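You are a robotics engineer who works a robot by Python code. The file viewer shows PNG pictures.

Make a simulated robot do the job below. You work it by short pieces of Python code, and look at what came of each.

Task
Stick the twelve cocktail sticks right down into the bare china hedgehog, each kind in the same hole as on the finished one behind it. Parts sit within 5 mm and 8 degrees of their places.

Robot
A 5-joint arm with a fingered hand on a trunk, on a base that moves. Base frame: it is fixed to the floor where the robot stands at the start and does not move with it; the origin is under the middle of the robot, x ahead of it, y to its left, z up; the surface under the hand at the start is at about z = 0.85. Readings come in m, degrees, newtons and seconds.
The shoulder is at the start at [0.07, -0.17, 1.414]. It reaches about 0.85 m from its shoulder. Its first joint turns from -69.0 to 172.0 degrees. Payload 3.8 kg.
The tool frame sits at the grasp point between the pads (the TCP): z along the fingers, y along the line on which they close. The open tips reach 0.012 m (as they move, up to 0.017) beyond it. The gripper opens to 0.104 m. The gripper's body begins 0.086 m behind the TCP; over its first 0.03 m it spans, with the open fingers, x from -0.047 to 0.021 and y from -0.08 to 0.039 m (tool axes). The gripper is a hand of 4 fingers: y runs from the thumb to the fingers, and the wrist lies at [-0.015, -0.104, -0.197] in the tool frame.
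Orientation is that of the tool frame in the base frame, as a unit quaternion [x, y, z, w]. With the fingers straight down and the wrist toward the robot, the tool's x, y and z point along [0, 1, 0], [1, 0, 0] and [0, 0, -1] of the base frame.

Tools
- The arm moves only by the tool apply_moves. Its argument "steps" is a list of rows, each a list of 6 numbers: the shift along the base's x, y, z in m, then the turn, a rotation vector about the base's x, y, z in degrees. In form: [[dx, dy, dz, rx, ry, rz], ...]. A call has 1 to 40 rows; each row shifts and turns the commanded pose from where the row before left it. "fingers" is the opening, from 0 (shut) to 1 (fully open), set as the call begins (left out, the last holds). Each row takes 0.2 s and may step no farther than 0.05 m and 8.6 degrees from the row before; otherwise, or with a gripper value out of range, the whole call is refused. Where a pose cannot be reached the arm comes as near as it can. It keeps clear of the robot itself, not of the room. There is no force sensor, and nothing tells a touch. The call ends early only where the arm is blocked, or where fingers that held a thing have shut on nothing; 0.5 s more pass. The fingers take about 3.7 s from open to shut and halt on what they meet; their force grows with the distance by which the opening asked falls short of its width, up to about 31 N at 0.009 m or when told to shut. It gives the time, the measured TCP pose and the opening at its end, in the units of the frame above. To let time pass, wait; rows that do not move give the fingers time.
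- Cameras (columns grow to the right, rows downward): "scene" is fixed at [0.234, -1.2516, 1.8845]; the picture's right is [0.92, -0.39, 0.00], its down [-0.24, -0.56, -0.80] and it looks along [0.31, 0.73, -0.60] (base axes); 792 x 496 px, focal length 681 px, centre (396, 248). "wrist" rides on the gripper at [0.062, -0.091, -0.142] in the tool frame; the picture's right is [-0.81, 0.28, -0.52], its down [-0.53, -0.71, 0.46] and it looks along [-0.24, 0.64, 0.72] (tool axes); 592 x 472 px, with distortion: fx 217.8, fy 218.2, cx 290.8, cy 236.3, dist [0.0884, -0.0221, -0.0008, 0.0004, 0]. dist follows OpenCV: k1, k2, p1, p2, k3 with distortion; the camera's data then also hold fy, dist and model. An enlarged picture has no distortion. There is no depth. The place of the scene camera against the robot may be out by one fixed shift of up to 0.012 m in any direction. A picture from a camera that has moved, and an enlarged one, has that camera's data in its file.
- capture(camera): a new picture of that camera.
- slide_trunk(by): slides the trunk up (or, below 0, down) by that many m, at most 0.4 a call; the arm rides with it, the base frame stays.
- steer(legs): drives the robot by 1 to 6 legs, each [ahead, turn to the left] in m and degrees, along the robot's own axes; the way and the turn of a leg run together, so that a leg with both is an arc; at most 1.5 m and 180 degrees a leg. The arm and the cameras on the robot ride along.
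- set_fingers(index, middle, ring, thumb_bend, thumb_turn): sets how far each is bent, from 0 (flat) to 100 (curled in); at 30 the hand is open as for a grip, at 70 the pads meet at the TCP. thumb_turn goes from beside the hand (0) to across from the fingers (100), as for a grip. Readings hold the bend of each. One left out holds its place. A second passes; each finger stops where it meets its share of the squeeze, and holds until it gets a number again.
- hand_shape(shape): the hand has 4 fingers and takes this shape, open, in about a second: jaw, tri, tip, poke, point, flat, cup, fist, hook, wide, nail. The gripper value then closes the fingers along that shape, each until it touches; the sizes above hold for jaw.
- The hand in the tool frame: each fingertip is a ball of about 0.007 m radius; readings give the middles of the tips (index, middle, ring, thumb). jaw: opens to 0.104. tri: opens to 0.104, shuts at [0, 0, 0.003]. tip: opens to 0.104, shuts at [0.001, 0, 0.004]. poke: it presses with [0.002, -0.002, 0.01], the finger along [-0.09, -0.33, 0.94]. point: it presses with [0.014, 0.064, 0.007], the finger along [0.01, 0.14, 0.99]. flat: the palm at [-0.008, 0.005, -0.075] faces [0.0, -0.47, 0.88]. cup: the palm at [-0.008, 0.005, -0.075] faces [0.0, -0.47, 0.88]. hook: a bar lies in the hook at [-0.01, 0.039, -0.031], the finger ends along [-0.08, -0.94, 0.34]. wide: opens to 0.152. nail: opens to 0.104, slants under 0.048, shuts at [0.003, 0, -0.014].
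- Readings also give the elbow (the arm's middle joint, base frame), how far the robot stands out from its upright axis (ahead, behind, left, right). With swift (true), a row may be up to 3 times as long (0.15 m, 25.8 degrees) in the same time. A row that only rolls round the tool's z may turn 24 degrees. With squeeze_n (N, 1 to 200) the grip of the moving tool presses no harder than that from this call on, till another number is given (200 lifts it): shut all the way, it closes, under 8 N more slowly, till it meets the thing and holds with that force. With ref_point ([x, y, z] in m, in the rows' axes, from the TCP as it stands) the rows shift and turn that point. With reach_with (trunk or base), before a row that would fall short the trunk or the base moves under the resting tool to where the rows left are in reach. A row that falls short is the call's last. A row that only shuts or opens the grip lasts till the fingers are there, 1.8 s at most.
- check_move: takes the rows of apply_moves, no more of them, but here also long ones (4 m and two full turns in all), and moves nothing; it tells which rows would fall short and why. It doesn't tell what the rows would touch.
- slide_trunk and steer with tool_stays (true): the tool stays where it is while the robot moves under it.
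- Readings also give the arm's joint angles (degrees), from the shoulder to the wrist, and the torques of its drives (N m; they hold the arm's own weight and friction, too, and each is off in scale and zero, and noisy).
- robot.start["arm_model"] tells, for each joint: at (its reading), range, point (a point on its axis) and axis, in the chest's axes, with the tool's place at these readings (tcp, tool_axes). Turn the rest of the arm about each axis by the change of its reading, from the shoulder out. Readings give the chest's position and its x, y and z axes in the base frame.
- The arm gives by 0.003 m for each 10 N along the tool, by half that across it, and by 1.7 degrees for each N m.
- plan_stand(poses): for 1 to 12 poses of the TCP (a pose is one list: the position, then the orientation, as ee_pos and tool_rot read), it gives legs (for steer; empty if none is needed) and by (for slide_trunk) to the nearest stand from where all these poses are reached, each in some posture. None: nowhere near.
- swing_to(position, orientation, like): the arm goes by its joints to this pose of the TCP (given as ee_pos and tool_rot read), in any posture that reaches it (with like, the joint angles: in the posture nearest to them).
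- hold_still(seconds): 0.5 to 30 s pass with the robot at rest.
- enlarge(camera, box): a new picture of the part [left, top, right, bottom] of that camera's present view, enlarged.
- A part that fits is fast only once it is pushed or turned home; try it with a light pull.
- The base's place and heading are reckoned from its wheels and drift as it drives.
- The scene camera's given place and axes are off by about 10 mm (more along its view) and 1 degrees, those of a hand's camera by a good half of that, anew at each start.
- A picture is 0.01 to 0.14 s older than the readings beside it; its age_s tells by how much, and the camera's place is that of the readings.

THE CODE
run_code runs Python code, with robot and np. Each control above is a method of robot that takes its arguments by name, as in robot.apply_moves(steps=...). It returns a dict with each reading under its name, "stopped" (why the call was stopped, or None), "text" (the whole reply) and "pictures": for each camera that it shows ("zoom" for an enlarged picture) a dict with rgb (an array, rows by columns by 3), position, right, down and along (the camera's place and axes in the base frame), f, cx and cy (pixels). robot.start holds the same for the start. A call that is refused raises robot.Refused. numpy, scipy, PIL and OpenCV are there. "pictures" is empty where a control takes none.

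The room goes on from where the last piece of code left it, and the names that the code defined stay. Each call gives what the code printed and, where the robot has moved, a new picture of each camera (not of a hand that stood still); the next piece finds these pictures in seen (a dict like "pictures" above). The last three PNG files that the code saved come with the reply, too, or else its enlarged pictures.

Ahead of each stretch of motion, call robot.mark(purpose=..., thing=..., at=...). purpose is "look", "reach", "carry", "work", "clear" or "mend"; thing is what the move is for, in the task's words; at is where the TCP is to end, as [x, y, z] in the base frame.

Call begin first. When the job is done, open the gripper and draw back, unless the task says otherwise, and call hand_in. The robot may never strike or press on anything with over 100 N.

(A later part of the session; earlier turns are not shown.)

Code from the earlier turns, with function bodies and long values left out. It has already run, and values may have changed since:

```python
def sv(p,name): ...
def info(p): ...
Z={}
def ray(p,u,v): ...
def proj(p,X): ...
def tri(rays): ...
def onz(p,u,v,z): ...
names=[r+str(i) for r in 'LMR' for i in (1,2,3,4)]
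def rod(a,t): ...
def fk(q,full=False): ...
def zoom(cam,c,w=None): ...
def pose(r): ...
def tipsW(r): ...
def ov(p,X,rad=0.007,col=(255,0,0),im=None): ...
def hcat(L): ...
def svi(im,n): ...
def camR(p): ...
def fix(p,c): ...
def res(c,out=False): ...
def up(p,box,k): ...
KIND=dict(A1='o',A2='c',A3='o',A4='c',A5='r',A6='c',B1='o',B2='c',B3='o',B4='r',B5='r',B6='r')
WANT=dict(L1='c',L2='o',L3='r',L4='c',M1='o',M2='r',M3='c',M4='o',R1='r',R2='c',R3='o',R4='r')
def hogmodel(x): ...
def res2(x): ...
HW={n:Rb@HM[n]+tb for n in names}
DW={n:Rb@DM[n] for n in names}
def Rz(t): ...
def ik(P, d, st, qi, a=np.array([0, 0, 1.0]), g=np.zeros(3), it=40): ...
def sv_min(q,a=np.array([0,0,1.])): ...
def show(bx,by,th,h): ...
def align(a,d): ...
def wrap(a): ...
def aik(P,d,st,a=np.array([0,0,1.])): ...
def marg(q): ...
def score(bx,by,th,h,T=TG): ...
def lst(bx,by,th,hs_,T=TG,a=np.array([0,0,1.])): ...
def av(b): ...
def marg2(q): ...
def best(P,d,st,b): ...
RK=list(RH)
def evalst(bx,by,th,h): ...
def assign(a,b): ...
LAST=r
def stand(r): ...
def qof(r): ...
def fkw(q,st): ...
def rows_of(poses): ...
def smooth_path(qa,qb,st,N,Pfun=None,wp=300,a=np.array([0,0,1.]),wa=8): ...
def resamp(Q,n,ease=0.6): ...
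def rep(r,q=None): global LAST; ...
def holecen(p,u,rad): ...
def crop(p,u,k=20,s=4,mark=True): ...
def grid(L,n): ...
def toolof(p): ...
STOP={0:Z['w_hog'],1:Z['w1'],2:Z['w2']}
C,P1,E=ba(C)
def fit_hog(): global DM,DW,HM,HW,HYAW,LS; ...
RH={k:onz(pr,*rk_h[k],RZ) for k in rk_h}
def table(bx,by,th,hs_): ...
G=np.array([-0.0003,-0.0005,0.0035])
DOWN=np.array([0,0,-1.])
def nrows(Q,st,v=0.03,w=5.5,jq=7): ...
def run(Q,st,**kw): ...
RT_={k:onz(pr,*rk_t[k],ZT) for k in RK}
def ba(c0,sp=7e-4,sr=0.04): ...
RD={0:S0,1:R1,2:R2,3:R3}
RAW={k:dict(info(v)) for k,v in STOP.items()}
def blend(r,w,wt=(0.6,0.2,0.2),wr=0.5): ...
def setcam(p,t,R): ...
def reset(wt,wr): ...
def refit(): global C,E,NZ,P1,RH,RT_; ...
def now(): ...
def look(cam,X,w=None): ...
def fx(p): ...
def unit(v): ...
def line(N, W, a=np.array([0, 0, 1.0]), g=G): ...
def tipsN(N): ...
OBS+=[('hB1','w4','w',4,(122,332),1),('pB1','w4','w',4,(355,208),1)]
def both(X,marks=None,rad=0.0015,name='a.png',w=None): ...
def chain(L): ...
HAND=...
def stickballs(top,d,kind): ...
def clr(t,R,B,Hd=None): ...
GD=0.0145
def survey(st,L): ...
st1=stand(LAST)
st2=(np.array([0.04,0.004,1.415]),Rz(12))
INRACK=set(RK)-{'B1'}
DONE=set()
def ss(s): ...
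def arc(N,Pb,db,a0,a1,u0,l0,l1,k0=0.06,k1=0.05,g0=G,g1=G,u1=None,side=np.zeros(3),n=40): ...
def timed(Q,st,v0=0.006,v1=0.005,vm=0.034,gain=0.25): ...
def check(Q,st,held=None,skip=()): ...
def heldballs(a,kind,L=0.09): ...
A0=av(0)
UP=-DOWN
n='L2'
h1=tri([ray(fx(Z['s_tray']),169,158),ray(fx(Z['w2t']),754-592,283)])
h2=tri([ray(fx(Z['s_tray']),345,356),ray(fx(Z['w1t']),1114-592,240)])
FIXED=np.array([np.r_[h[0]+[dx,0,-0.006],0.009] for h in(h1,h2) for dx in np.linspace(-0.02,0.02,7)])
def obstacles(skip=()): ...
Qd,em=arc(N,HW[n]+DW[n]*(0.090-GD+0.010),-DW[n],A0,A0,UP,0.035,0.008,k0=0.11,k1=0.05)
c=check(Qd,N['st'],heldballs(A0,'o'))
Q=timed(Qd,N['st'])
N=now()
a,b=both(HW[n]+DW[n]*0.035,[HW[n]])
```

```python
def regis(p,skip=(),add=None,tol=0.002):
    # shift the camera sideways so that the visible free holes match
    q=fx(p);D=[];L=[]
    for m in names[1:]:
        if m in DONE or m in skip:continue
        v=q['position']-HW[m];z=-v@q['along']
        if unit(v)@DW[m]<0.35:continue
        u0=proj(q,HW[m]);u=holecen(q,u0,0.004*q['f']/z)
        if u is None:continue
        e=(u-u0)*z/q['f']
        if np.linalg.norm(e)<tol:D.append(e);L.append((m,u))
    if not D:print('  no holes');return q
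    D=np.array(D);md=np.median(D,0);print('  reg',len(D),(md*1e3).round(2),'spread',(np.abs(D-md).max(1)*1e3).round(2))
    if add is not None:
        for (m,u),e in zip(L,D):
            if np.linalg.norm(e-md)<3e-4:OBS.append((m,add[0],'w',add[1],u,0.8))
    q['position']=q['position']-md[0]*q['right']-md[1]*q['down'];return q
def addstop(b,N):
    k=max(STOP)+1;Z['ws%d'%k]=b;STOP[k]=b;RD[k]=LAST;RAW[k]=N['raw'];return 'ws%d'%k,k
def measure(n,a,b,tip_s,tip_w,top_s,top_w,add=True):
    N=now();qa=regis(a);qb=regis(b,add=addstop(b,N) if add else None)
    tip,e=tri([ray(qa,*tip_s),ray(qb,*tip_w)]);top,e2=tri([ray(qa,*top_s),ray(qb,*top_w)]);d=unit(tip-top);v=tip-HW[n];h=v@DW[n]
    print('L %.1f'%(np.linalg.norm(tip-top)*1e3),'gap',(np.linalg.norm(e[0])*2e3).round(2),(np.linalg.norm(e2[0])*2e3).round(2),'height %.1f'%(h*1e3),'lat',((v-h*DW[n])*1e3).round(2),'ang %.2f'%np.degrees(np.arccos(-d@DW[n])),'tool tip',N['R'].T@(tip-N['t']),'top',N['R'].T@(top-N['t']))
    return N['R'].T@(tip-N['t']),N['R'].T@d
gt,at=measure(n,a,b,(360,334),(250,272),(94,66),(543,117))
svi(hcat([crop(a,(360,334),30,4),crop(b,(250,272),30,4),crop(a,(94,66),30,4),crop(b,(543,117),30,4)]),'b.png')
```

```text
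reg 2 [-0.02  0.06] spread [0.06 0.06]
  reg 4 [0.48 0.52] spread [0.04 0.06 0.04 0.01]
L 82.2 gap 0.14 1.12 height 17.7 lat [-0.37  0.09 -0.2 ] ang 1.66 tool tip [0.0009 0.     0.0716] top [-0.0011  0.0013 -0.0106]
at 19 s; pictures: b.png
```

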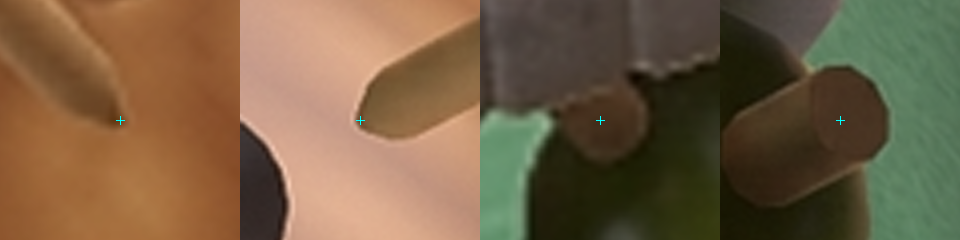

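```python
gt,at=measure(n,a,b,(360,334),(250,272),(134,105),(479,152),add=False)
def insert(n,gt,at,depth=0.0235):
    N=now();h=(N['t']+N['R']@gt-HW[n])@DW[n];d=-DW[n]
    p,R=fkw(N['q'],N['st']);g=R.T@N['R']@gt;a_=R.T@N['R']@at
    Q=line(N,[(HW[n]-d*0.002,d,max(2,int(h/0.004))),(HW[n]+d*0.004,d,2),(HW[n]+d*(depth-0.004),d,4),(HW[n]+d*depth,d,2)],a_,g);check(Q,N['st'])
    robot.mark(purpose='work',thing='cocktail stick, down into its hole',at=list(fkw(Q[-1],N['st'])[0]))
    return run(Q,N['st'])
r=insert(n,gt,at);N=now();print('tip depth if no slip',(HW[n]-N['t']-N['R']@gt)@DW[n],r['joint torques'])
a,b=both(HW[n]+DW[n]*0.03,[HW[n]+DW[n]*s for s in(0,LS,LS-0.0144,LS-0.032)])
```

```text
reg 2 [-0.02  0.06] spread [0.06 0.06]
  reg 4 [0.48 0.52] spread [0.04 0.06 0.04 0.01]
L 69.4 gap 0.14 0.16 height 17.7 lat [-0.37  0.09 -0.2 ] ang 1.02 tool tip [0.0009 0.     0.0716] top [-0.0001  0.0007  0.0021]
hand clr 169.3 mm at 12/13  qmin [-29.  39. 101. -14.  33.] qmax [-22.  50. 109. -14.  38.] jump 1.4 end [-22.  39. 101. -14.  33.]
t 21.4 stop None ee [ 0.4532 -0.3574  0.9475] q [-22.3  38.6 101.6 -14.   33.1] plan [-22.4  38.7 101.3 -13.7  33.5] chest [-0.0003 -0.0003  1.4151] meas-fk mm [-0.2  0.7  0.1] [0.03 0.07 0.02] open 0.0118 [0.0006, 0.0127, 0.0043] [-0.0013, -0.0124, 0.0028]
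  err mm [0.6  1.88 1.54] deg [-0.28 -0.1   0.15]
tip depth if no slip 0.022310839521993368 [2.72, 7.3, -0.06, 5.11, 0.14, 0.6, 0.0]
at 21 s; pictures: scene, wrist, a.png
```

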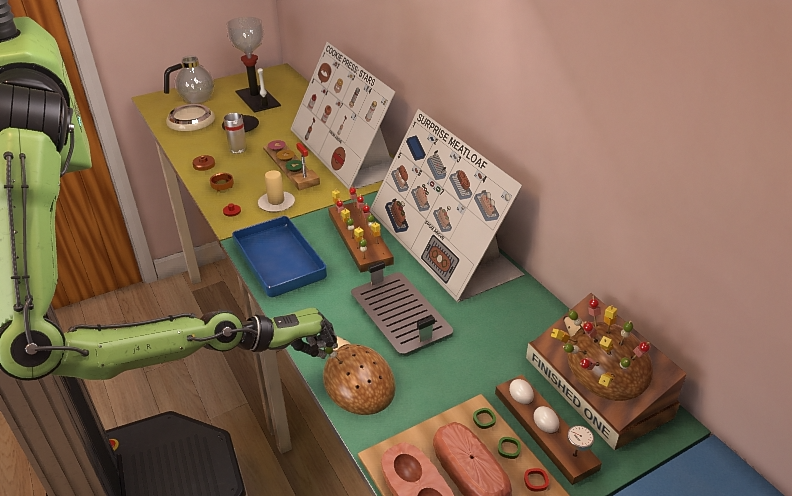

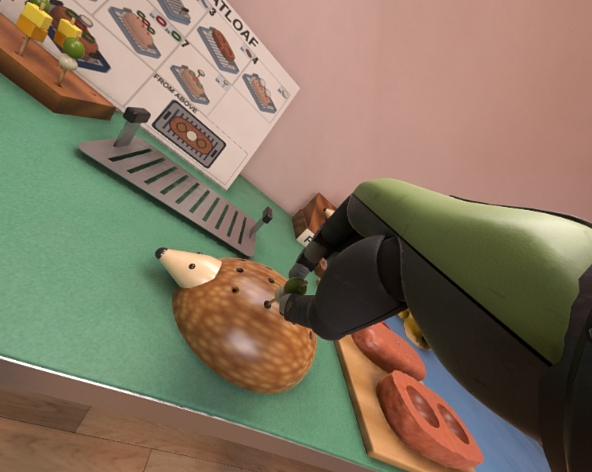

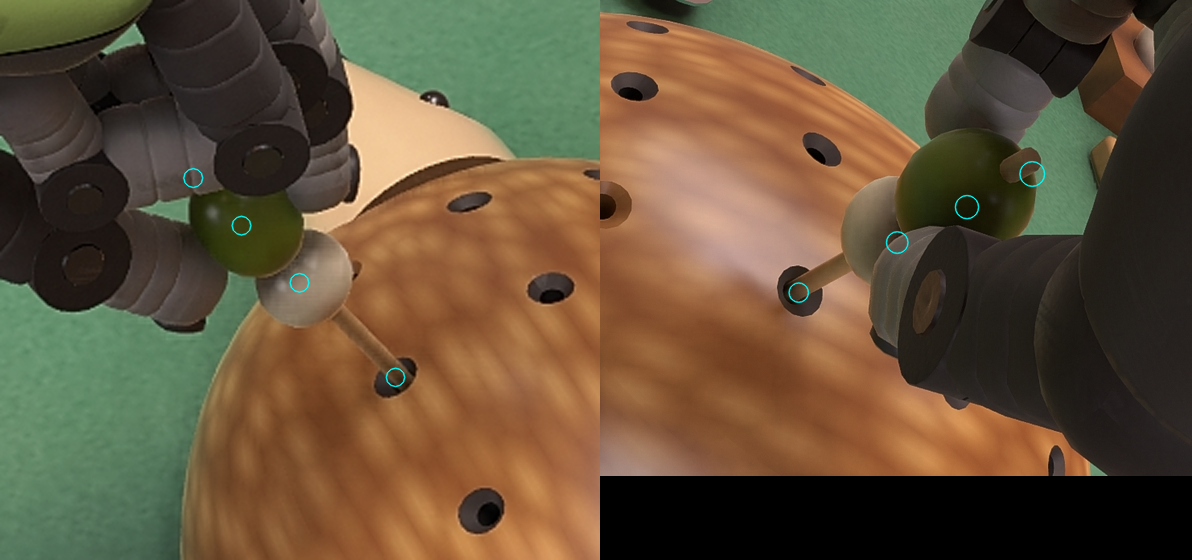

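```python
def height(n,a,b,us,uw):
    X,e=tri([ray(regis(a,skip=[n]),*us),ray(regis(b,skip=[n]),*uw)]);v=X-HW[n];h=v@DW[n];print('h %.1f'%(h*1e3),'lat',((v-h*DW[n])*1e3).round(1),'gap %.2f'%(np.linalg.norm(e[0])*2e3));return X
height(n,a,b,(246,220),(365,197))
print('finished olive M4',np.linalg.norm(tri([ray(fx(Z['w2f']),529,275),ray(fx(Z['w1f']),498,214),ray(fx(Z['fin6']),531,414)])[0]-P1['ftM4']))
N=now();P=N['t']+N['R']@G;dd=N['R']@A0
robot.mark(purpose='work',thing='olive cocktail stick, light pull',at=list(N['t']+DW[n]*0.0035))
r=run(line(N,[(P+DW[n]*0.0035,fkw(N['q'],N['st'])[1]@A0,2)]),N['st']);print(r['joint torques'])
a,b=both(HW[n]+DW[n]*0.03,[HW[n]+DW[n]*s for s in(0,LS,LS-0.0144,LS-0.032)])
```

```text
reg 2 [-0.01  0.04] spread [0.06 0.06]
  reg 1 [ 0.15 -0.28] spread [0.]
h 47.1 lat [0.9 0.6 0.4] gap 0.14
finished olive M4 0.015234451971276288
t 22.3 stop None ee [ 0.4506 -0.3583  0.9497] q [-22.9  39.3 102.2 -13.9  33.5] plan [-22.8  39.4 102.3 -14.1  33.4] chest [-0.0003 -0.0006  1.415 ] meas-fk mm [-0.6 -0.3  0.2] [ 0.01  0.04 -0.02] open 0.0123 [0.0006, 0.0127, 0.0043] [0.0002, -0.0138, 0.0028]
  err mm [-0.28 -0.34 -0.91] deg [ 0.17  0.02 -0.02]
[2.34, 7.23, 0.28, 5.05, 0.16, 0.89, 0.07]
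at 22 s; pictures: scene, wrist, a.png
```

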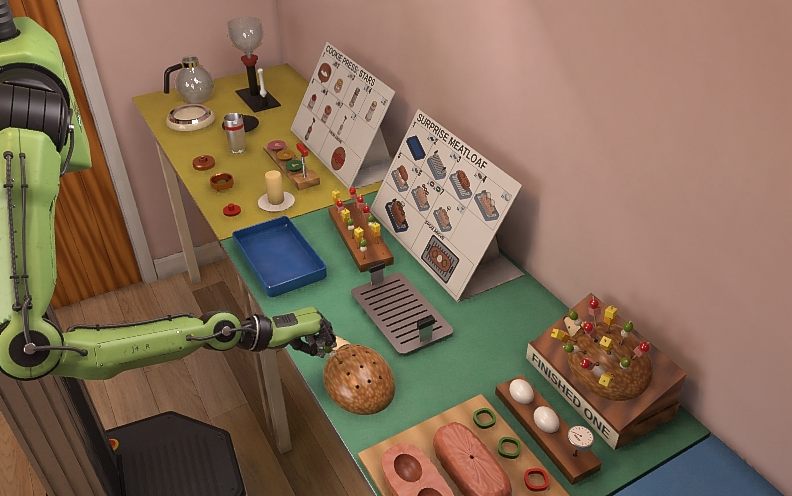

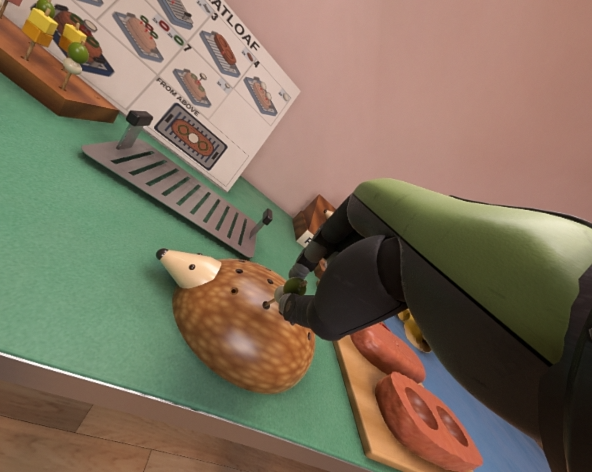

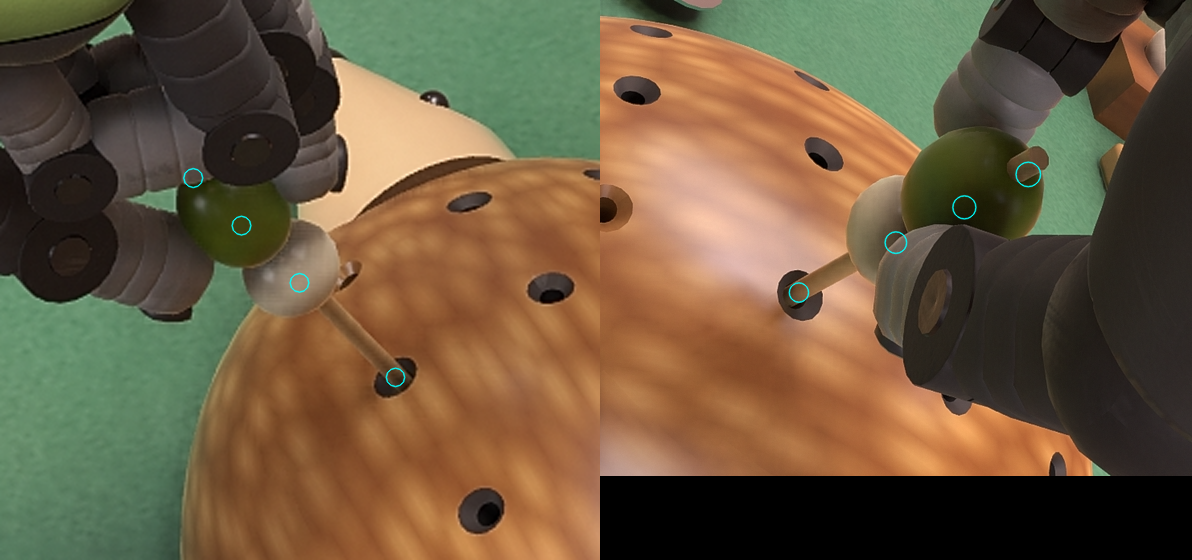

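```python
height(n,a,b,(234,210),(372,196))
N=now();d=-DW[n];p,R=fkw(N['q'],N['st']);g=R.T@N['R']@gt;a_=R.T@N['R']@at
Q=line(N,[(HW[n]-d*0.002,d,5),(HW[n]-d*0.002,d,1),(HW[n]+d*0.004,d,2),(HW[n]+d*0.020,d,4),(HW[n]+d*0.026,d,3)],a_,g)
robot.mark(purpose='work',thing='olive cocktail stick, press home',at=list(fkw(Q[-1],N['st'])[0]))
r=run(Q,N['st']);N=now();print('tip depth if no slip',(HW[n]-N['t']-N['R']@gt)@DW[n],r['joint torques'])
a,b=both(HW[n]+DW[n]*0.03,[HW[n]+DW[n]*s for s in(0,LS,LS-0.0144,LS-0.032)])
```

```text
reg 2 [-0.02  0.05] spread [0.06 0.06]
  reg 1 [0.09 0.44] spread [0.]
h 50.1 lat [0.7 0.9 0.3] gap 0.05
t 25.8 stop None ee [ 0.4524 -0.3598  0.9457] q [-22.1  38.3 101.  -13.6  33.2] plan [-22.   38.2 100.7 -13.4  33.3] chest [-0.0016  0.0013  1.4155] meas-fk mm [-0.5 -2.3 -0.4] [-0.07  0.08 -0.15] open 0.013 [0.0007, 0.013, 0.0044] [0.0002, -0.0138, 0.0028]
  err mm [-0.92  1.62  2.35] deg [-0.19 -0.13  0.16]
tip depth if no slip 0.023394596656706526 [1.97, 6.36, 0.1, 3.22, 0.17, 0.28, -0.07]
at 26 s; pictures: scene, wrist, a.png
```

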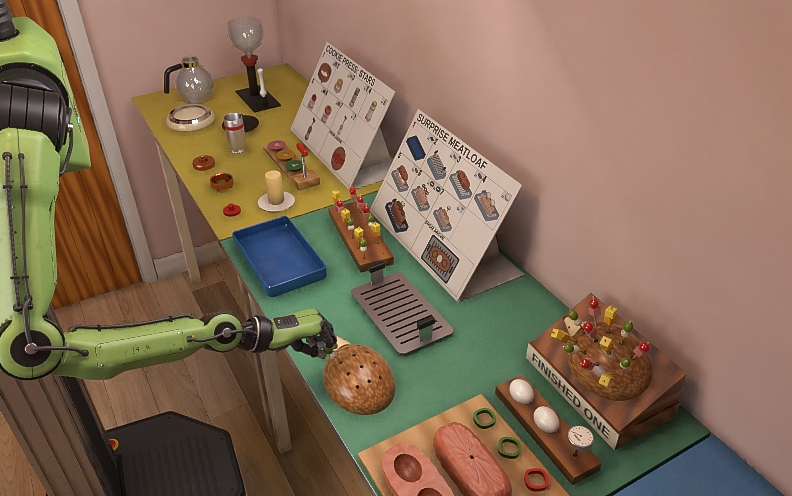

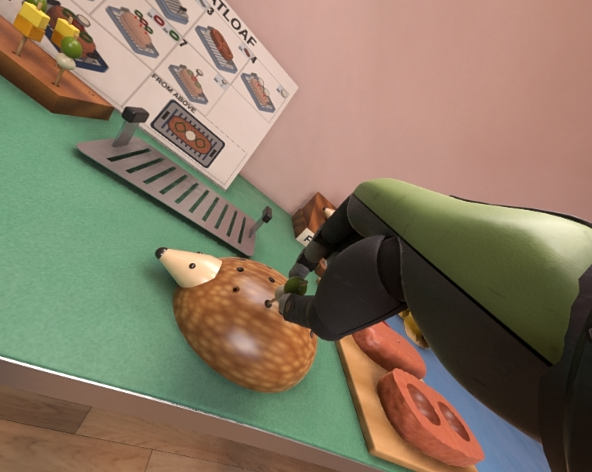

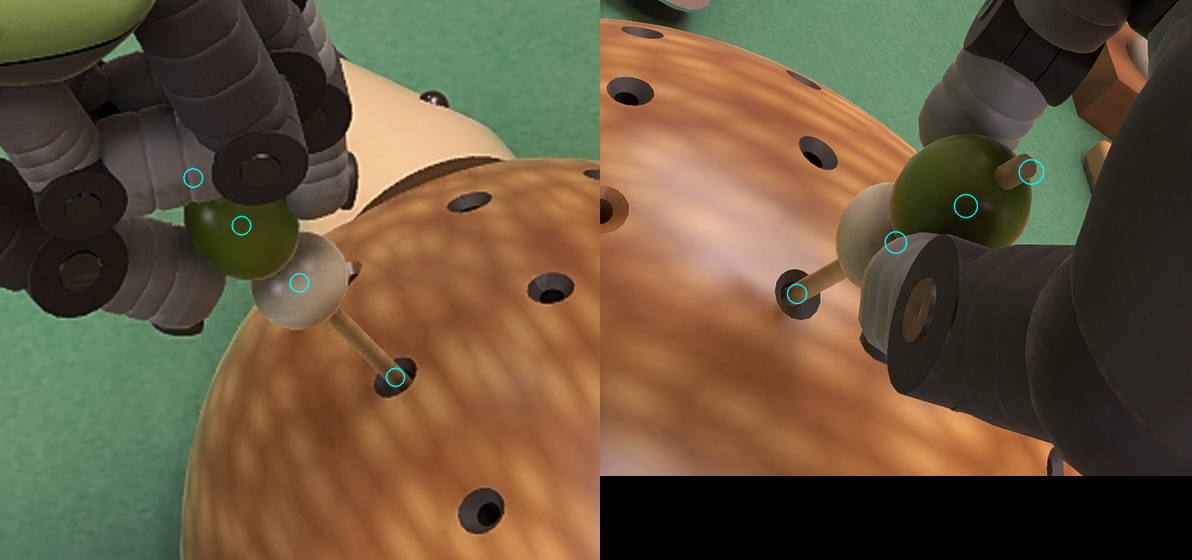

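```python
height(n,a,b,(241,223),(361,202))
N=now();P=N['t']+N['R']@G
robot.mark(purpose='work',thing='olive cocktail stick, light pull',at=list(N['t']+DW[n]*0.003))
r=run(line(N,[(P+DW[n]*0.0048,fkw(N['q'],N['st'])[1]@A0,3)]),N['st']);print(r['joint torques']);N=now();print('tip depth if no slip',(HW[n]-N['t']-N['R']@gt)@DW[n])
a,b=both(HW[n]+DW[n]*0.03,[HW[n]+DW[n]*s for s in(0,LS,LS-0.0144,LS-0.032)])
```

```text
reg 2 [-0.02  0.05] spread [0.06 0.06]
  reg 1 [0.06 0.07] spread [0.]
h 47.2 lat [0.2 0.7 0. ] gap 0.14
t 26.7 stop None ee [ 0.4527 -0.3593  0.9457] q [-22.6  39.1 101.4 -13.5  33.8] plan [-22.8  39.3 102.  -13.8  33.6] chest [ 0.0003 -0.0006  1.4142] meas-fk mm [ 0.1  0.9 -0.3] [-0.01  0.11  0.06] open 0.0136 [0.0004, 0.0132, 0.0022] [-0.0001, -0.0145, 0.0023]
  err mm [ 1.58 -2.07 -3.88] deg [ 0.34  0.1  -0.32]
[2.28, 7.34, 0.08, 5.17, 0.18, 0.92, -0.01]
tip depth if no slip 0.02288121204759266
at 27 s; pictures: scene, wrist, a.png
```

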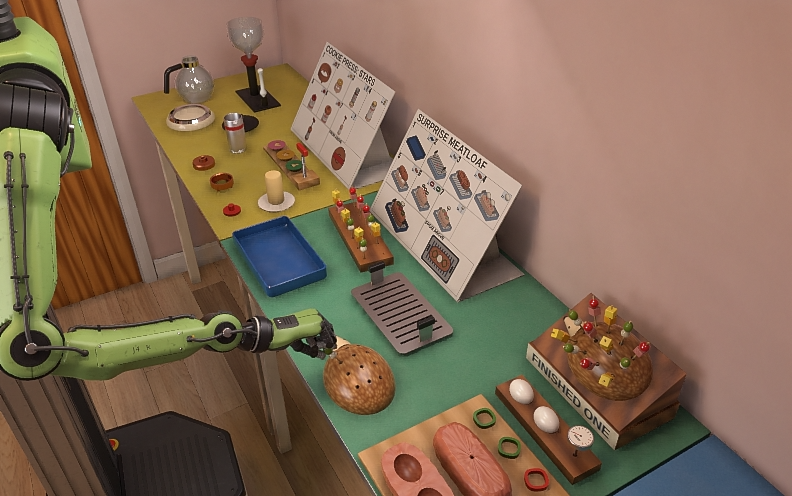

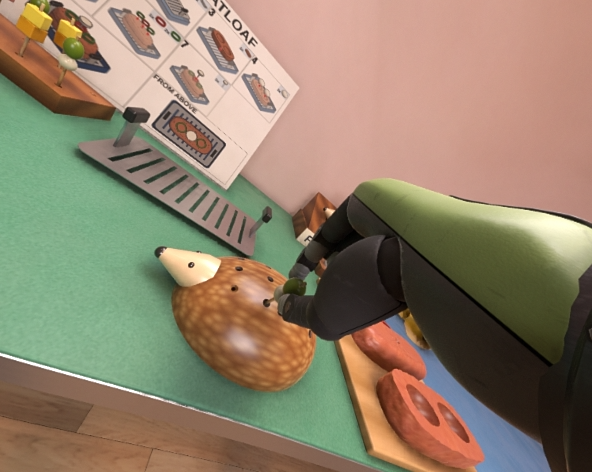

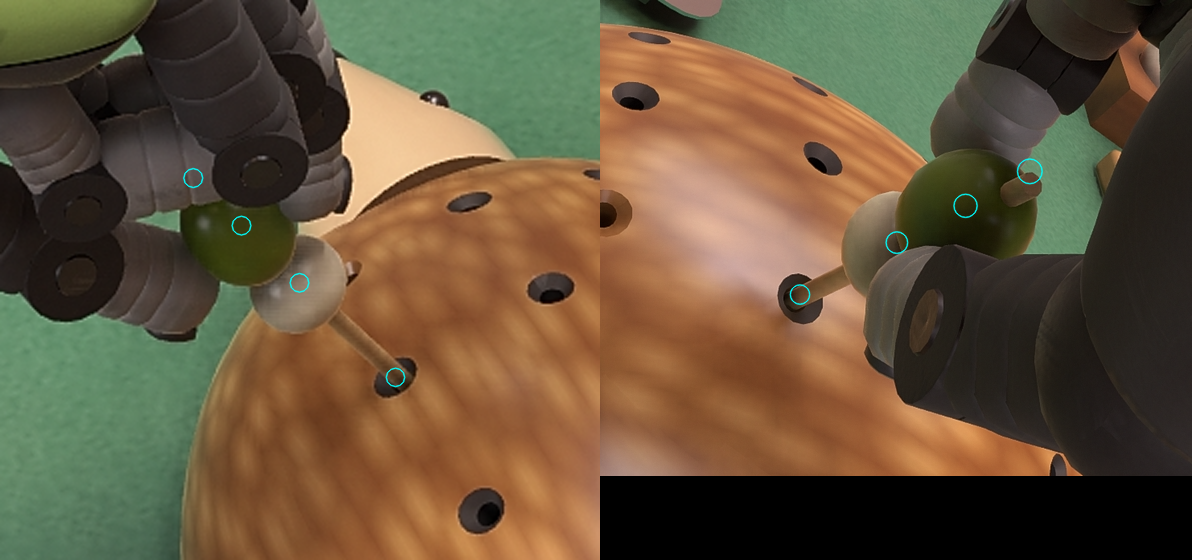

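```python
height(n,a,b,(238,229),(366,217))
def cubeyaw(p,c,z=0.932):
    P=np.array([onz(fx(p),*u,z) for u in c]);d=np.roll(P,-1,0)-P;print(np.linalg.norm(d,axis=1),np.degrees(np.arctan2(d[:,1],d[:,0]))%90)
cubeyaw(Z['w3'],[(165,226),(232,258),(197,327),(125,292)]);cubeyaw(Z['w3'],[(298,79),(352,106),(324,160),(268,131)]);cubeyaw(Z['w3b'],[(221,280),(285,310),(246,352),(176,322)])
def approach(k,beta,frm=None,op=0.24,go=True,k0=0.06,k1=0.06,side=np.zeros(3),gd=None):
    global AH,KK,GP
    gd=GD if gd is None else gd
    N=now();a1=av(beta);d=unit(RH[k]-RT_[k]);P=RT_[k]+d*gd
    Qd,em=arc(N,P-0.032*d,d,AH,a1,DW[frm] if frm else UP,0.026 if frm else 0.001,0.004,k0=k0,k1=k1,side=side);print('ik',em);c=check(Qd,N['st'],skip=[frm])
    q,e=ik(P,d,N['st'],Qd[-1],a1,G);t,R=fkw(q,N['st']);print('grasp q',q.round(0),e,'yaw %.0f'%np.degrees(np.arctan2(R[1,1],R[0,1])),'clr %.1f'%(clr(t,R,obstacles([k]))*1e3))
    Q=timed(Qd,N['st'],0.008,0.007);rows=rows_of([fkw(q,N['st']) for q in Q]);tx=robot.check_move(steps=rows)['text'];print(len(Q),tx.split('\n')[0])
    if not go:return Qd
    assert em<1e-3 and c>0.002 and e<1e-4 and tx.startswith('every')
    if frm:
        robot.mark(purpose='clear',thing='cocktail stick',at=list(N['t']+DW[frm]*0.026));rep(robot.apply_moves(steps=[[0]*6],fingers=op));assert LAST['opening']>0.018
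    robot.mark(purpose='reach',thing=NAME[KIND[k]],at=list(t));r=run(Q,N['st']);AH=a1;KK=k;GP=(P,d);return r
NAME=dict(o='olive cocktail stick',c='cheese cocktail stick',r='cherry cocktail stick');AH=A0;DONE.add('L2')
r=approach('A2',5,'L2')
a,b=both(RT_['A2'],[RT_['A2'],RH['A2'],RT_['A1'],RT_['B2']])
def hogpic(name='b.png'):
    p=zoom('scene',(356,358));svi(ov(fx(p),np.array([HW[m]+DW[m]*LS for m in DONE]+list(HW.values())),0.002,(0,255,255)),name);return p
hogpic();
```

```text
reg 2 [-0.02  0.04] spread [0.06 0.06]
  reg 1 [-0.02  0.67] spread [0.]
h 47.5 lat [-0.6 -0.4 -0.3] gap 0.13
[0.0149 0.0142 0.0151 0.0138] [17.0389 17.2995 15.3762 16.236 ]
[0.0147 0.0157 0.0145 0.0151] [19.8804 15.0119 17.675  15.5752]
[0.0157 0.0143 0.0157 0.0145] [20.0046 20.9522 20.671  20.902 ]
ik 1.9191483304513616e-06
hand clr 17.0 mm at 52/53  qmin [-28. -14.  60. -72. -22.] qmax [ 35.  47. 120. -13.  38.] jump 4.2 end [ 35. -13.  60. -62. -22.]
grasp q [ 35. -13.  54. -55. -21.] 2.6137251277629817e-09 yaw 25 clr 4.4
23 every row is in reach
t 28.2 stop None ee [ 0.4526 -0.3594  0.946 ] q [-22.6  39.1 101.4 -13.5  33.8] plan None chest [ 0.0001 -0.0006  1.4142] meas-fk mm [ 0.3  0.9 -0.1] [-0.07 -0.14 -0.01] open 0.0253 [0.0011, 0.0197, 0.004] [0.0001, -0.0202, 0.0023]
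t 33.1 stop None ee [ 0.6493 -0.0016  0.9602] q [ 34.4 -13.5  61.  -61.9 -22.3] plan [ 34.9 -13.5  60.2 -61.7 -22. ] chest [ 0.0001 -0.0004  1.4143] meas-fk mm [-0.3 -1.1  0.4] [-0.    0.09 -0.17] open 0.0254 [0.0011, 0.0197, 0.004] [0.0001, -0.0202, 0.0023]
  err mm [-0.82 -1.03  0.73] deg [-0.02 -0.26  0.15]
at 33 s; pictures: scene, wrist, a.png, b.png
```

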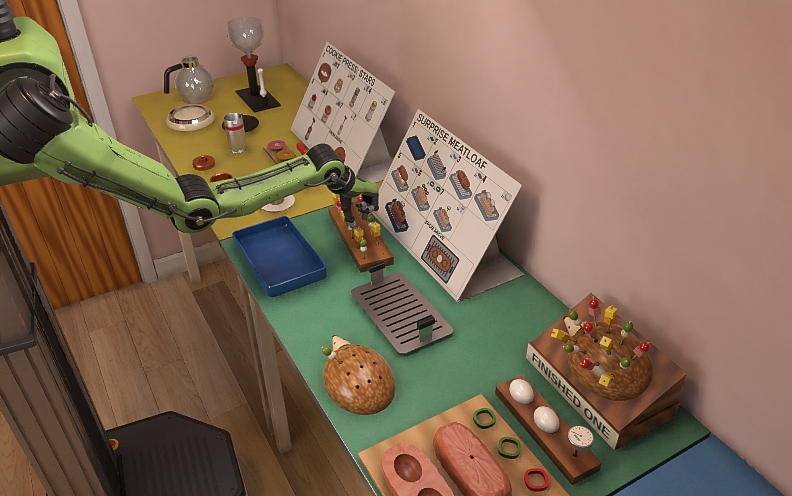

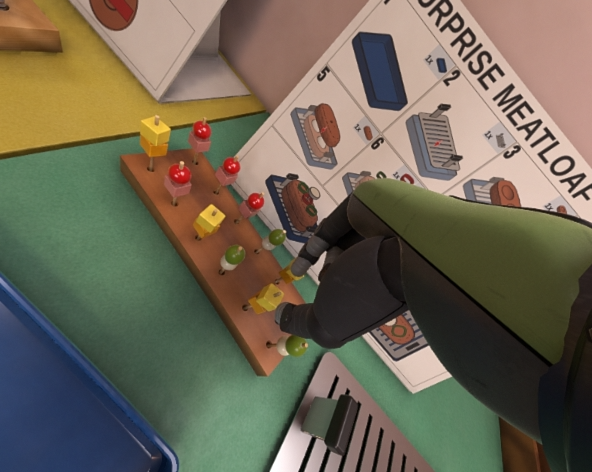

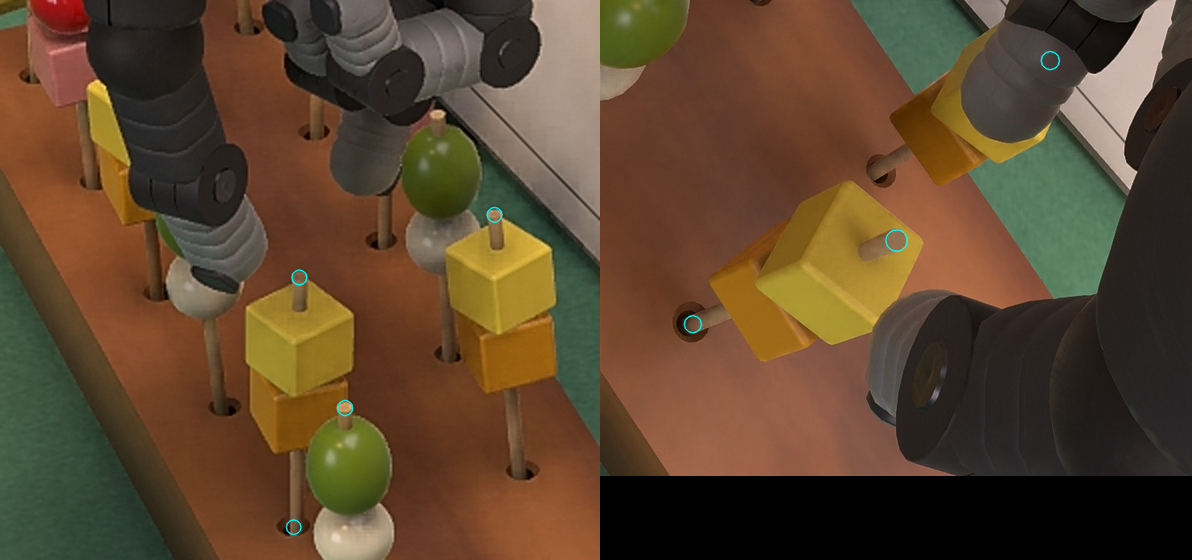

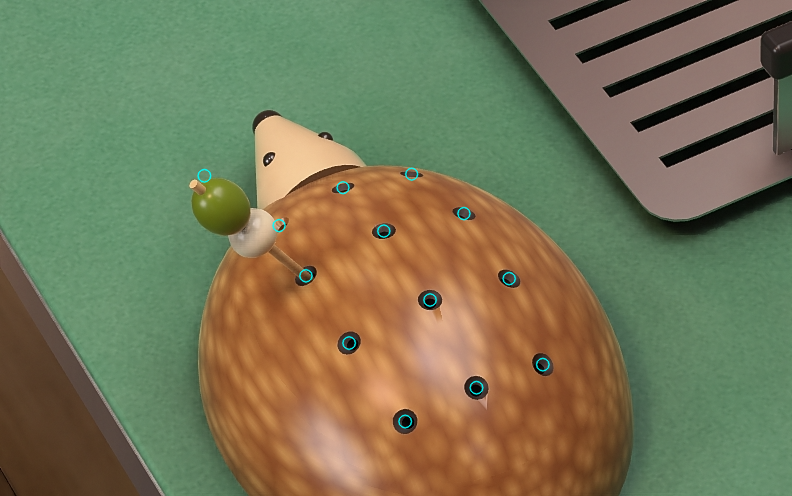

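```python
G[:]=[0.0003,0,0.0035];GD=0.015
def descend(beta=None,off=np.zeros(3)):
    global AH
    if beta is not None:AH=av(beta)
    N=now();d=GP[1];P=RT_[KK]+d*GD+off;Q=line(N,[(P-0.02*d,d,2),(P-0.004*d,d,2),(P,d,1)],AH,G);check(Q,N['st'],skip=[KK]);r=run(Q,N['st']);N=now()
    print('item in tool - G',((N['R'].T@(P-N['t'])-G)*1e3).round(1),'yaw %.0f'%np.degrees(np.arctan2(N['R'][1,1],N['R'][0,1])));return N['R'].T@(P-N['t'])-G
def close():
    r=robot.apply_moves(steps=[[0]*6],fingers=0,squeeze_n=9);rep(r);INRACK.discard(KK)
e=descend(0)
if abs(e[0])<0.0015 and abs(e[2])<0.002 and abs(e[1])<0.002: close()
a,b=both(RT_[KK]+DOWN*0.025,[RT_[KK],RH[KK]])
```

```text
hand clr 1.2 mm at 5/6  qmin [ 34. -14.  54. -62. -22.] qmax [ 35. -13.  61. -55. -13.] jump 4.7 end [ 35. -13.  54. -55. -13.]
t 34.5 stop None ee [0.6494 0.0009 0.9268] q [ 35.2 -12.6  53.2 -55.3 -12.8] plan [ 34.8 -12.6  53.7 -55.3 -12.7] chest [ 0.0003 -0.0004  1.4143] meas-fk mm [-0.7 -0.1 -0.5] [-0.08  0.13  0.05] open 0.0254 [0.0011, 0.0197, 0.004] [0.0001, -0.0202, 0.0023]
  err mm [0.74 0.47 0.22] deg [-0.19  0.12  0.26]
item in tool - G [-0.2 -0.8  0.2] yaw 18
t 36.0 stop None ee [0.6495 0.0004 0.9262] q [ 35.1 -12.6  53.3 -55.3 -12.9] plan None chest [ 0.0001 -0.0004  1.4142] meas-fk mm [-0.  -0.5 -0.6] [-0.04  0.16 -0.02] open 0.0117 [0.0008, 0.0125, 0.0038] [-0.0003, -0.0123, 0.0025]
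at 36 s; pictures: scene, wrist, a.png
```

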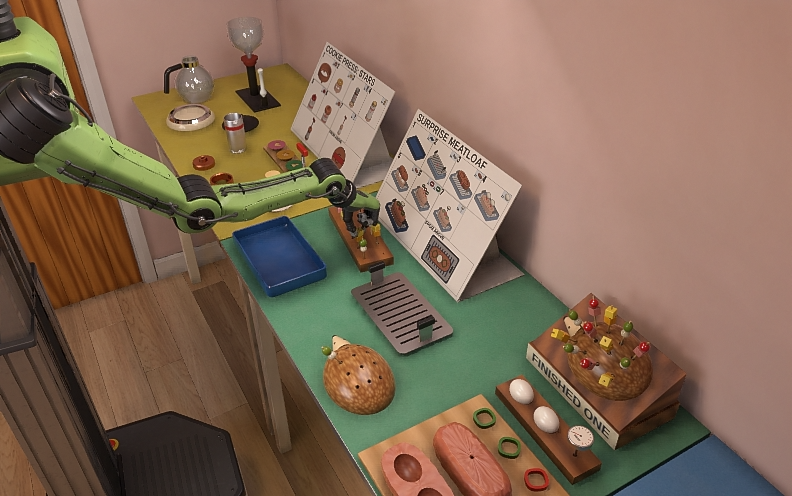

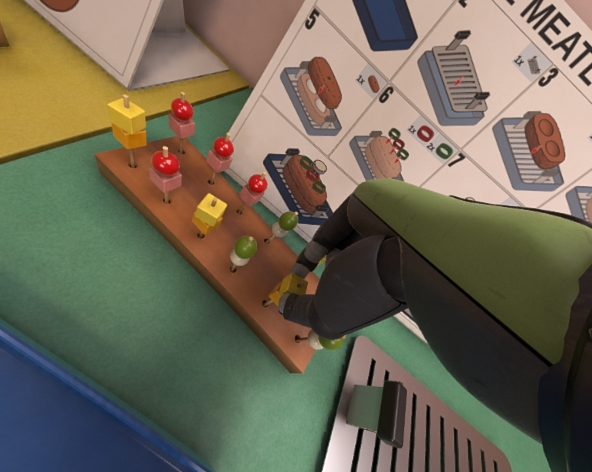

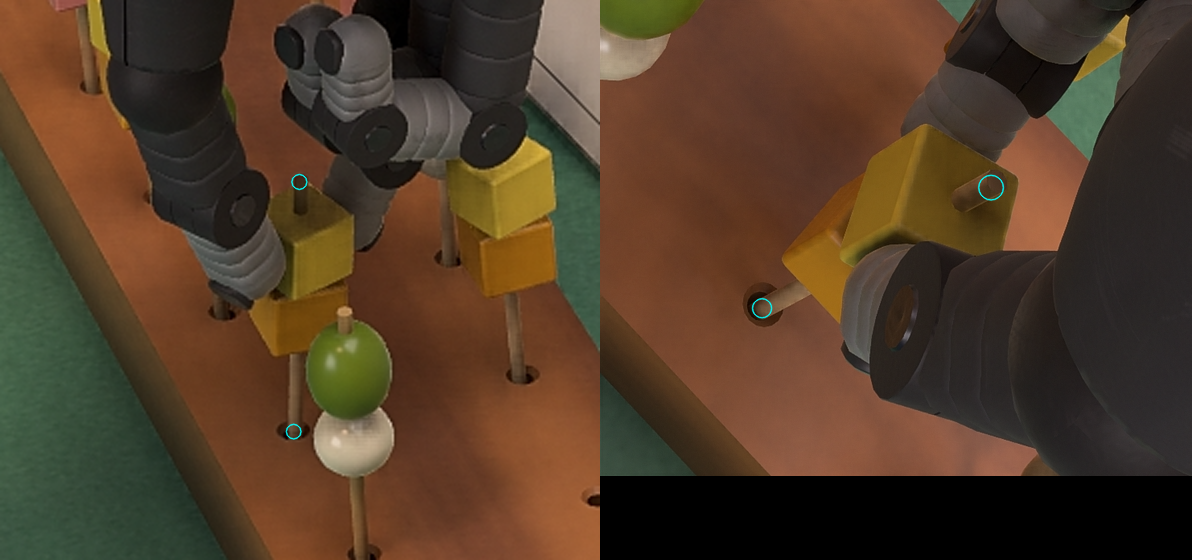

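```python
LEN=0.084
def pathclr(Q,st,held,skip=()):
    B=obstacles(skip);c=1;L=0;pp=None
    for i,q in enumerate(Q):
        t,R=fkw(q,st)
        if i>8:c=min(c,clr(t,R,B))
        if held is not None:c=min(c,clr(t,R,B,held))
        if pp is not None:L+=np.linalg.norm(t-pp)
        pp=t
    return c,L
def carry(n_,go=True,h=0.010):
    global n;n=n_;N=now();held=heldballs(AH,KIND[KK],LEN);assert WANT[n]==KIND[KK];O=[]
    for l0 in(0.03,0.05,0.07):
        for k0 in(0.09,0.14):
            for k1 in(0.05,0.10,0.15):
                for sx in(0,-0.03,0.03):
                    Qd,em=arc(N,HW[n]+DW[n]*(LEN-GD+h),-DW[n],AH,AH,UP,l0,0.008,k0=k0,k1=k1,side=np.array([sx,0,0]));c,L=pathclr(Qd,N['st'],held)
                    if em<1e-4 and np.abs(np.diff(Qd,axis=0)).max()<12:O.append((L+30*max(0,0.013-c)+0.0005*np.abs(np.diff(Qd,axis=0)).sum(),c,(l0,k0,k1,sx),Qd))
    O.sort(key=lambda o:o[0]);_,c,par,Qd=O[0];print(len(O),par,c);check(Qd,N['st'],held);Q=timed(Qd,N['st']);tx=robot.check_move(steps=rows_of([fkw(q,N['st']) for q in Q]))['text'];print(len(Q),tx.split('\n')[0])
    if not go:return
    assert c>0.008 and tx.startswith('every')
    robot.mark(purpose='carry',thing=NAME[KIND[KK]],at=list(HW[n]+DW[n]*0.051));run(Q,N['st']);return pre()
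def pre():
    N=now();T=N['t']+N['R']@(G+AH*(LEN-GD));a,b=both(HW[n]+DW[n]*0.04,[HW[n]]);print('expected tip',proj(fx(a),T).round(0),(proj(fx(b),T)+[600,0]).round(0))
    return a,b
a,b=carry('M3')
```

```text
54 (0.03, 0.14, 0.05, -0.03) 0.01599326785778421
hand clr 1.0 mm at 0/53 stick clr 16.0 at 15 qmin [  16.  -13.   53. -100.  -14.] qmax [ 35.  28. 109. -55.  66.] jump 3.7 end [ 16.  28.  92. -95.  66.]
tip path [[0.646, 0.004, 0.855], [0.646, 0.004, 0.877], [0.639, -0.007, 0.921], [0.609, -0.059, 0.957], [0.57, -0.138, 0.974], [0.538, -0.228, 0.976], [0.518, -0.312, 0.966], [0.51, -0.373, 0.949], [0.508, -0.396, 0.927]]
27 every row is in reach
t 41.7 stop None ee [ 0.5082 -0.4036  0.9905] q [ 16.1  27.5  92.5 -95.3  66.2] plan [ 16.3  27.7  92.4 -95.3  65.6] chest [ 0.0002 -0.0006  1.4143] meas-fk mm [ 0.3 -1.5  0.7] [-0.06  0.05 -0.01] open 0.0118 [0.0008, 0.0125, 0.0038] [-0.0003, -0.0123, 0.0025]
  err mm [-0.46  0.79 -1.19] deg [ 0.3  -0.21 -0.48]
expected tip [294. 399.] [810. 291.]
at 42 s; pictures: scene, wrist, a.png
```

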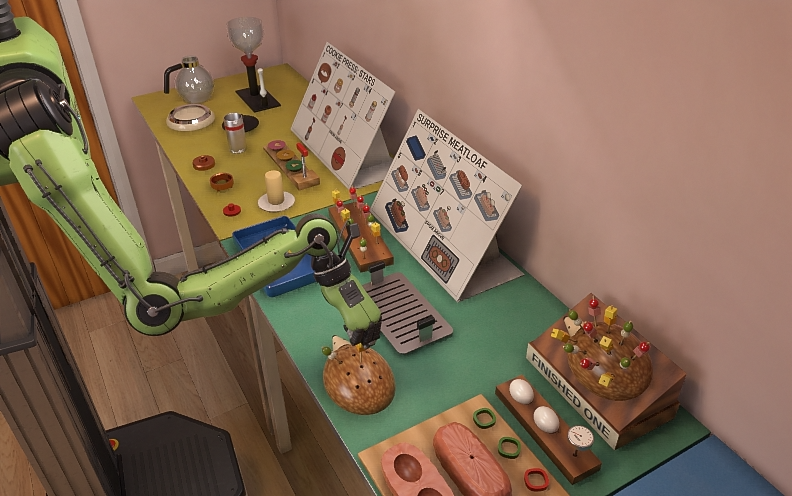

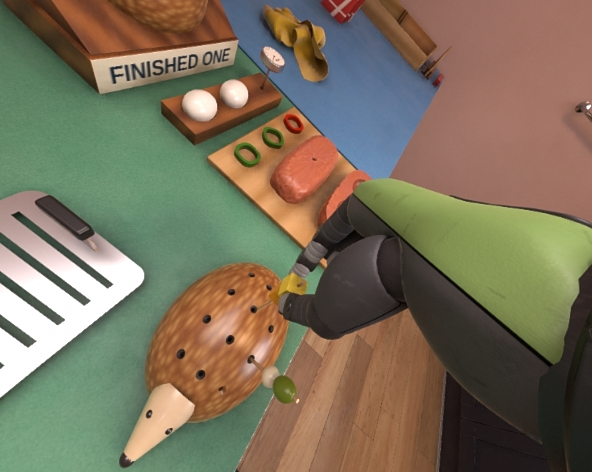

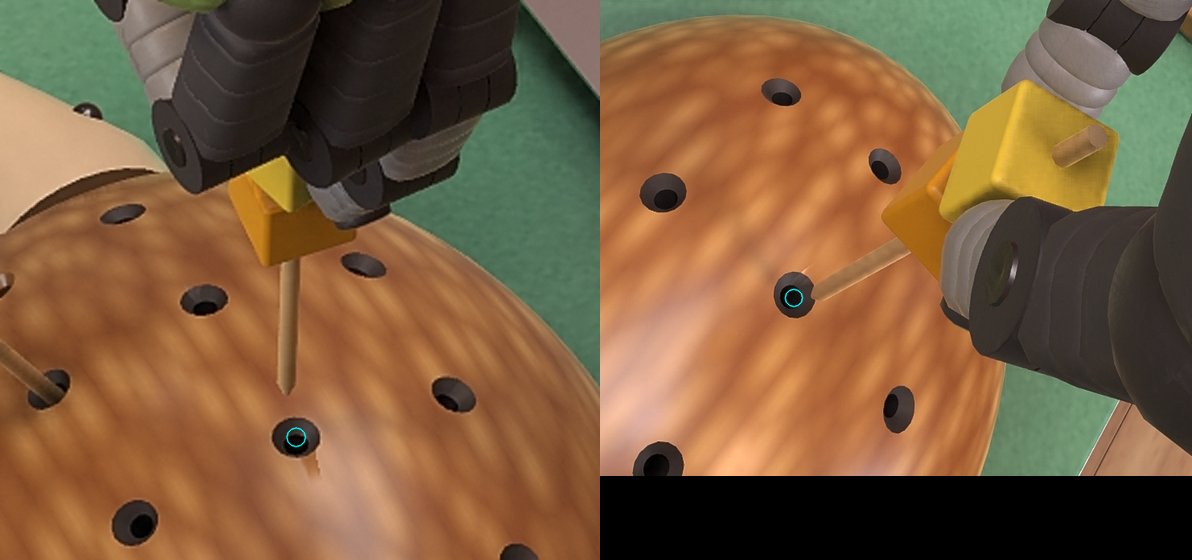

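```python
LEN=0.0843
def meas(tip_s,tip_w,top_w):
    N=now();qa=regis(a,skip=[n]);qb=regis(b,skip=[n],add=addstop(b,N));tip,e=tri([ray(qa,*tip_s),ray(qb,tip_w[0]-600,tip_w[1])])
    o,dd=ray(qb,top_w[0]-600,top_w[1]);m=(tip-o)@dd;top=o+dd*(m-np.sqrt(LEN**2-((tip-o)@(tip-o)-m*m)));d=unit(tip-top);v=tip-HW[n];h=v@DW[n]
    print('gap',(np.linalg.norm(e[0])*2e3).round(2),'height %.1f'%(h*1e3),'lat',((v-h*DW[n])*1e3).round(2),'ang %.2f'%np.degrees(np.arccos(-d@DW[n])),'tool tip',N['R'].T@(tip-N['t']),'centre',N['R'].T@(top+d*GD-N['t']))
    assert np.linalg.norm(e[0])<5e-4 and np.linalg.norm(N['R'].T@(top+d*GD-N['t'])-G)<0.004
    return N['R'].T@(tip-N['t']),N['R'].T@d
def after():
    N=now();print('tip depth if no slip %.1f'%((HW[n]-N['t']-N['R']@gt)@DW[n]*1e3),LAST['joint torques'])
    return both(HW[n]+DW[n]*0.03,[HW[n]+DW[n]*s for s in(0,LS)])
gt,at=meas((287,395),(811,297),(1096,136));insert(n,gt,at,0.024);a,b=after()
```

```text
reg 4 [-0.01  0.02] spread [0.1  0.02 0.01 0.05]
  reg 4 [ 0.13 -0.47] spread [0.11 0.02 0.1  0.05]
gap 0.24 height 9.0 lat [-0.95  2.08  0.26] ang 1.14 tool tip [-0.0001 -0.0013  0.0722] centre [-0.0001 -0.0002  0.003 ]
hand clr 32.4 mm at 10/11  qmin [ 13.  27.  90. -95.  62.] qmax [ 16.  28.  93. -86.  66.] jump 1.8 end [ 13.  27.  90. -86.  62.]
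t 44.1 stop None ee [ 0.5107 -0.3994  0.9585] q [ 12.8  26.6  90.4 -85.8  61.4] plan [ 12.7  26.6  90.3 -85.7  61.6] chest [-0.0002 -0.0004  1.4143] meas-fk mm [ 1.6 -1.   0. ] [ 0.04  0.05 -0.06] open 0.0118 [0.0008, 0.0125, 0.0038] [-0.0003, -0.0123, 0.0025]
  err mm [0.89 0.62 1.31] deg [-0.1  -0.1   0.22]
tip depth if no slip 22.8 [9.59, 5.09, 0.12, 5.02, 0.16, 0.27, -0.04]
at 44 s; pictures: scene, wrist, a.png
```

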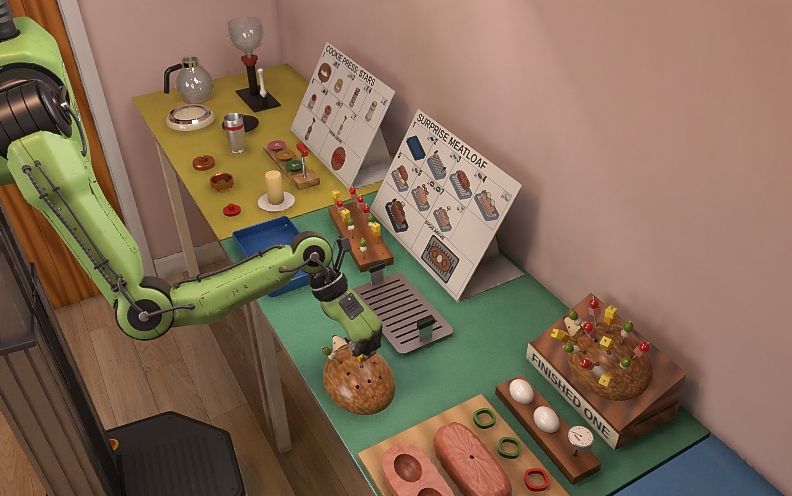

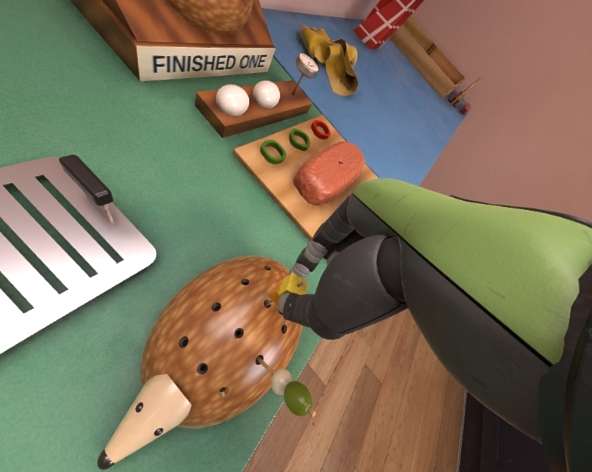

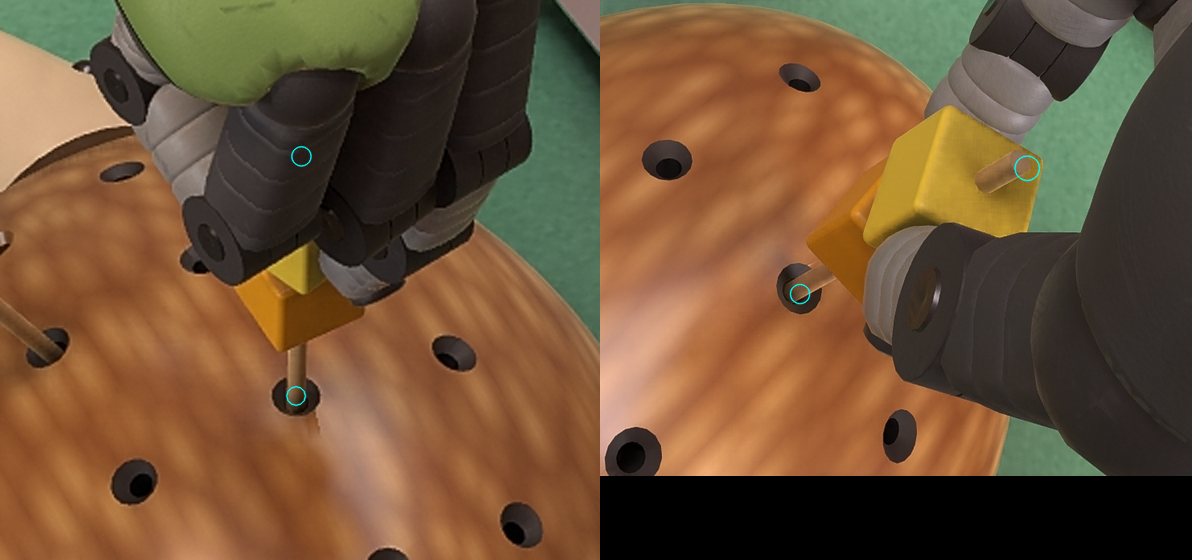

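```python
def nxt(k,beta,**kw):
    DONE.add(n);approach(k,beta,n,**kw);both(RT_[k],[RT_[j] for j in INRACK]+[RH[k]]);hogpic()
nxt('A1',25)
```

```text
ik 1.7566645184785438e-06
hand clr 17.2 mm at 52/53  qmin [ 13. -13.  76. -94. -50.] qmax [ 23.  28. 101. -54.  63.] jump 4.7 end [ 23. -13.  76. -54. -50.]
grasp q [ 23. -12.  69. -47. -50.] 6.665547516802462e-10 yaw 42 clr 23.6
28 would fall short: row 24, 25, 26, 27 (row 24: the arm would meet the robot's body; short by 0.008 m and 2.0 degrees; no clear posture reaches the last pose from here; it does with the base -0.1 m ahead and 0.0 to the left and the trunk moved by -0.15; it does with the tool turned by [1.0, 14.0, -4.0] degrees about the base axes; with reach_with the robot looks for a place from which the rows are in reach)
Traceback (most recent call last):
  File "code39", line 4, in <module>
    nxt('A1',25)
    ~~~^^^^^^^^^
  File "code39", line 3, in nxt
    DONE.add(n);approach(k,beta,n,**kw);both(RT_[k],[RT_[j] for j in INRACK]+[RH[k]]);hogpic()
                ~~~~~~~~^^^^^^^^^^^^^^^
  File "code35", line 14, in approach
    assert em<1e-3 and c>0.002 and e<1e-4 and tx.startswith('every')
           ^^^^^^^^^^^^^^^^^^^^^^^^^^^^^^^^^^^^^^^^^^^^^^^^^^^^^^^^^
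AssertionError
at 44 s; pictures: scene, wrist
```

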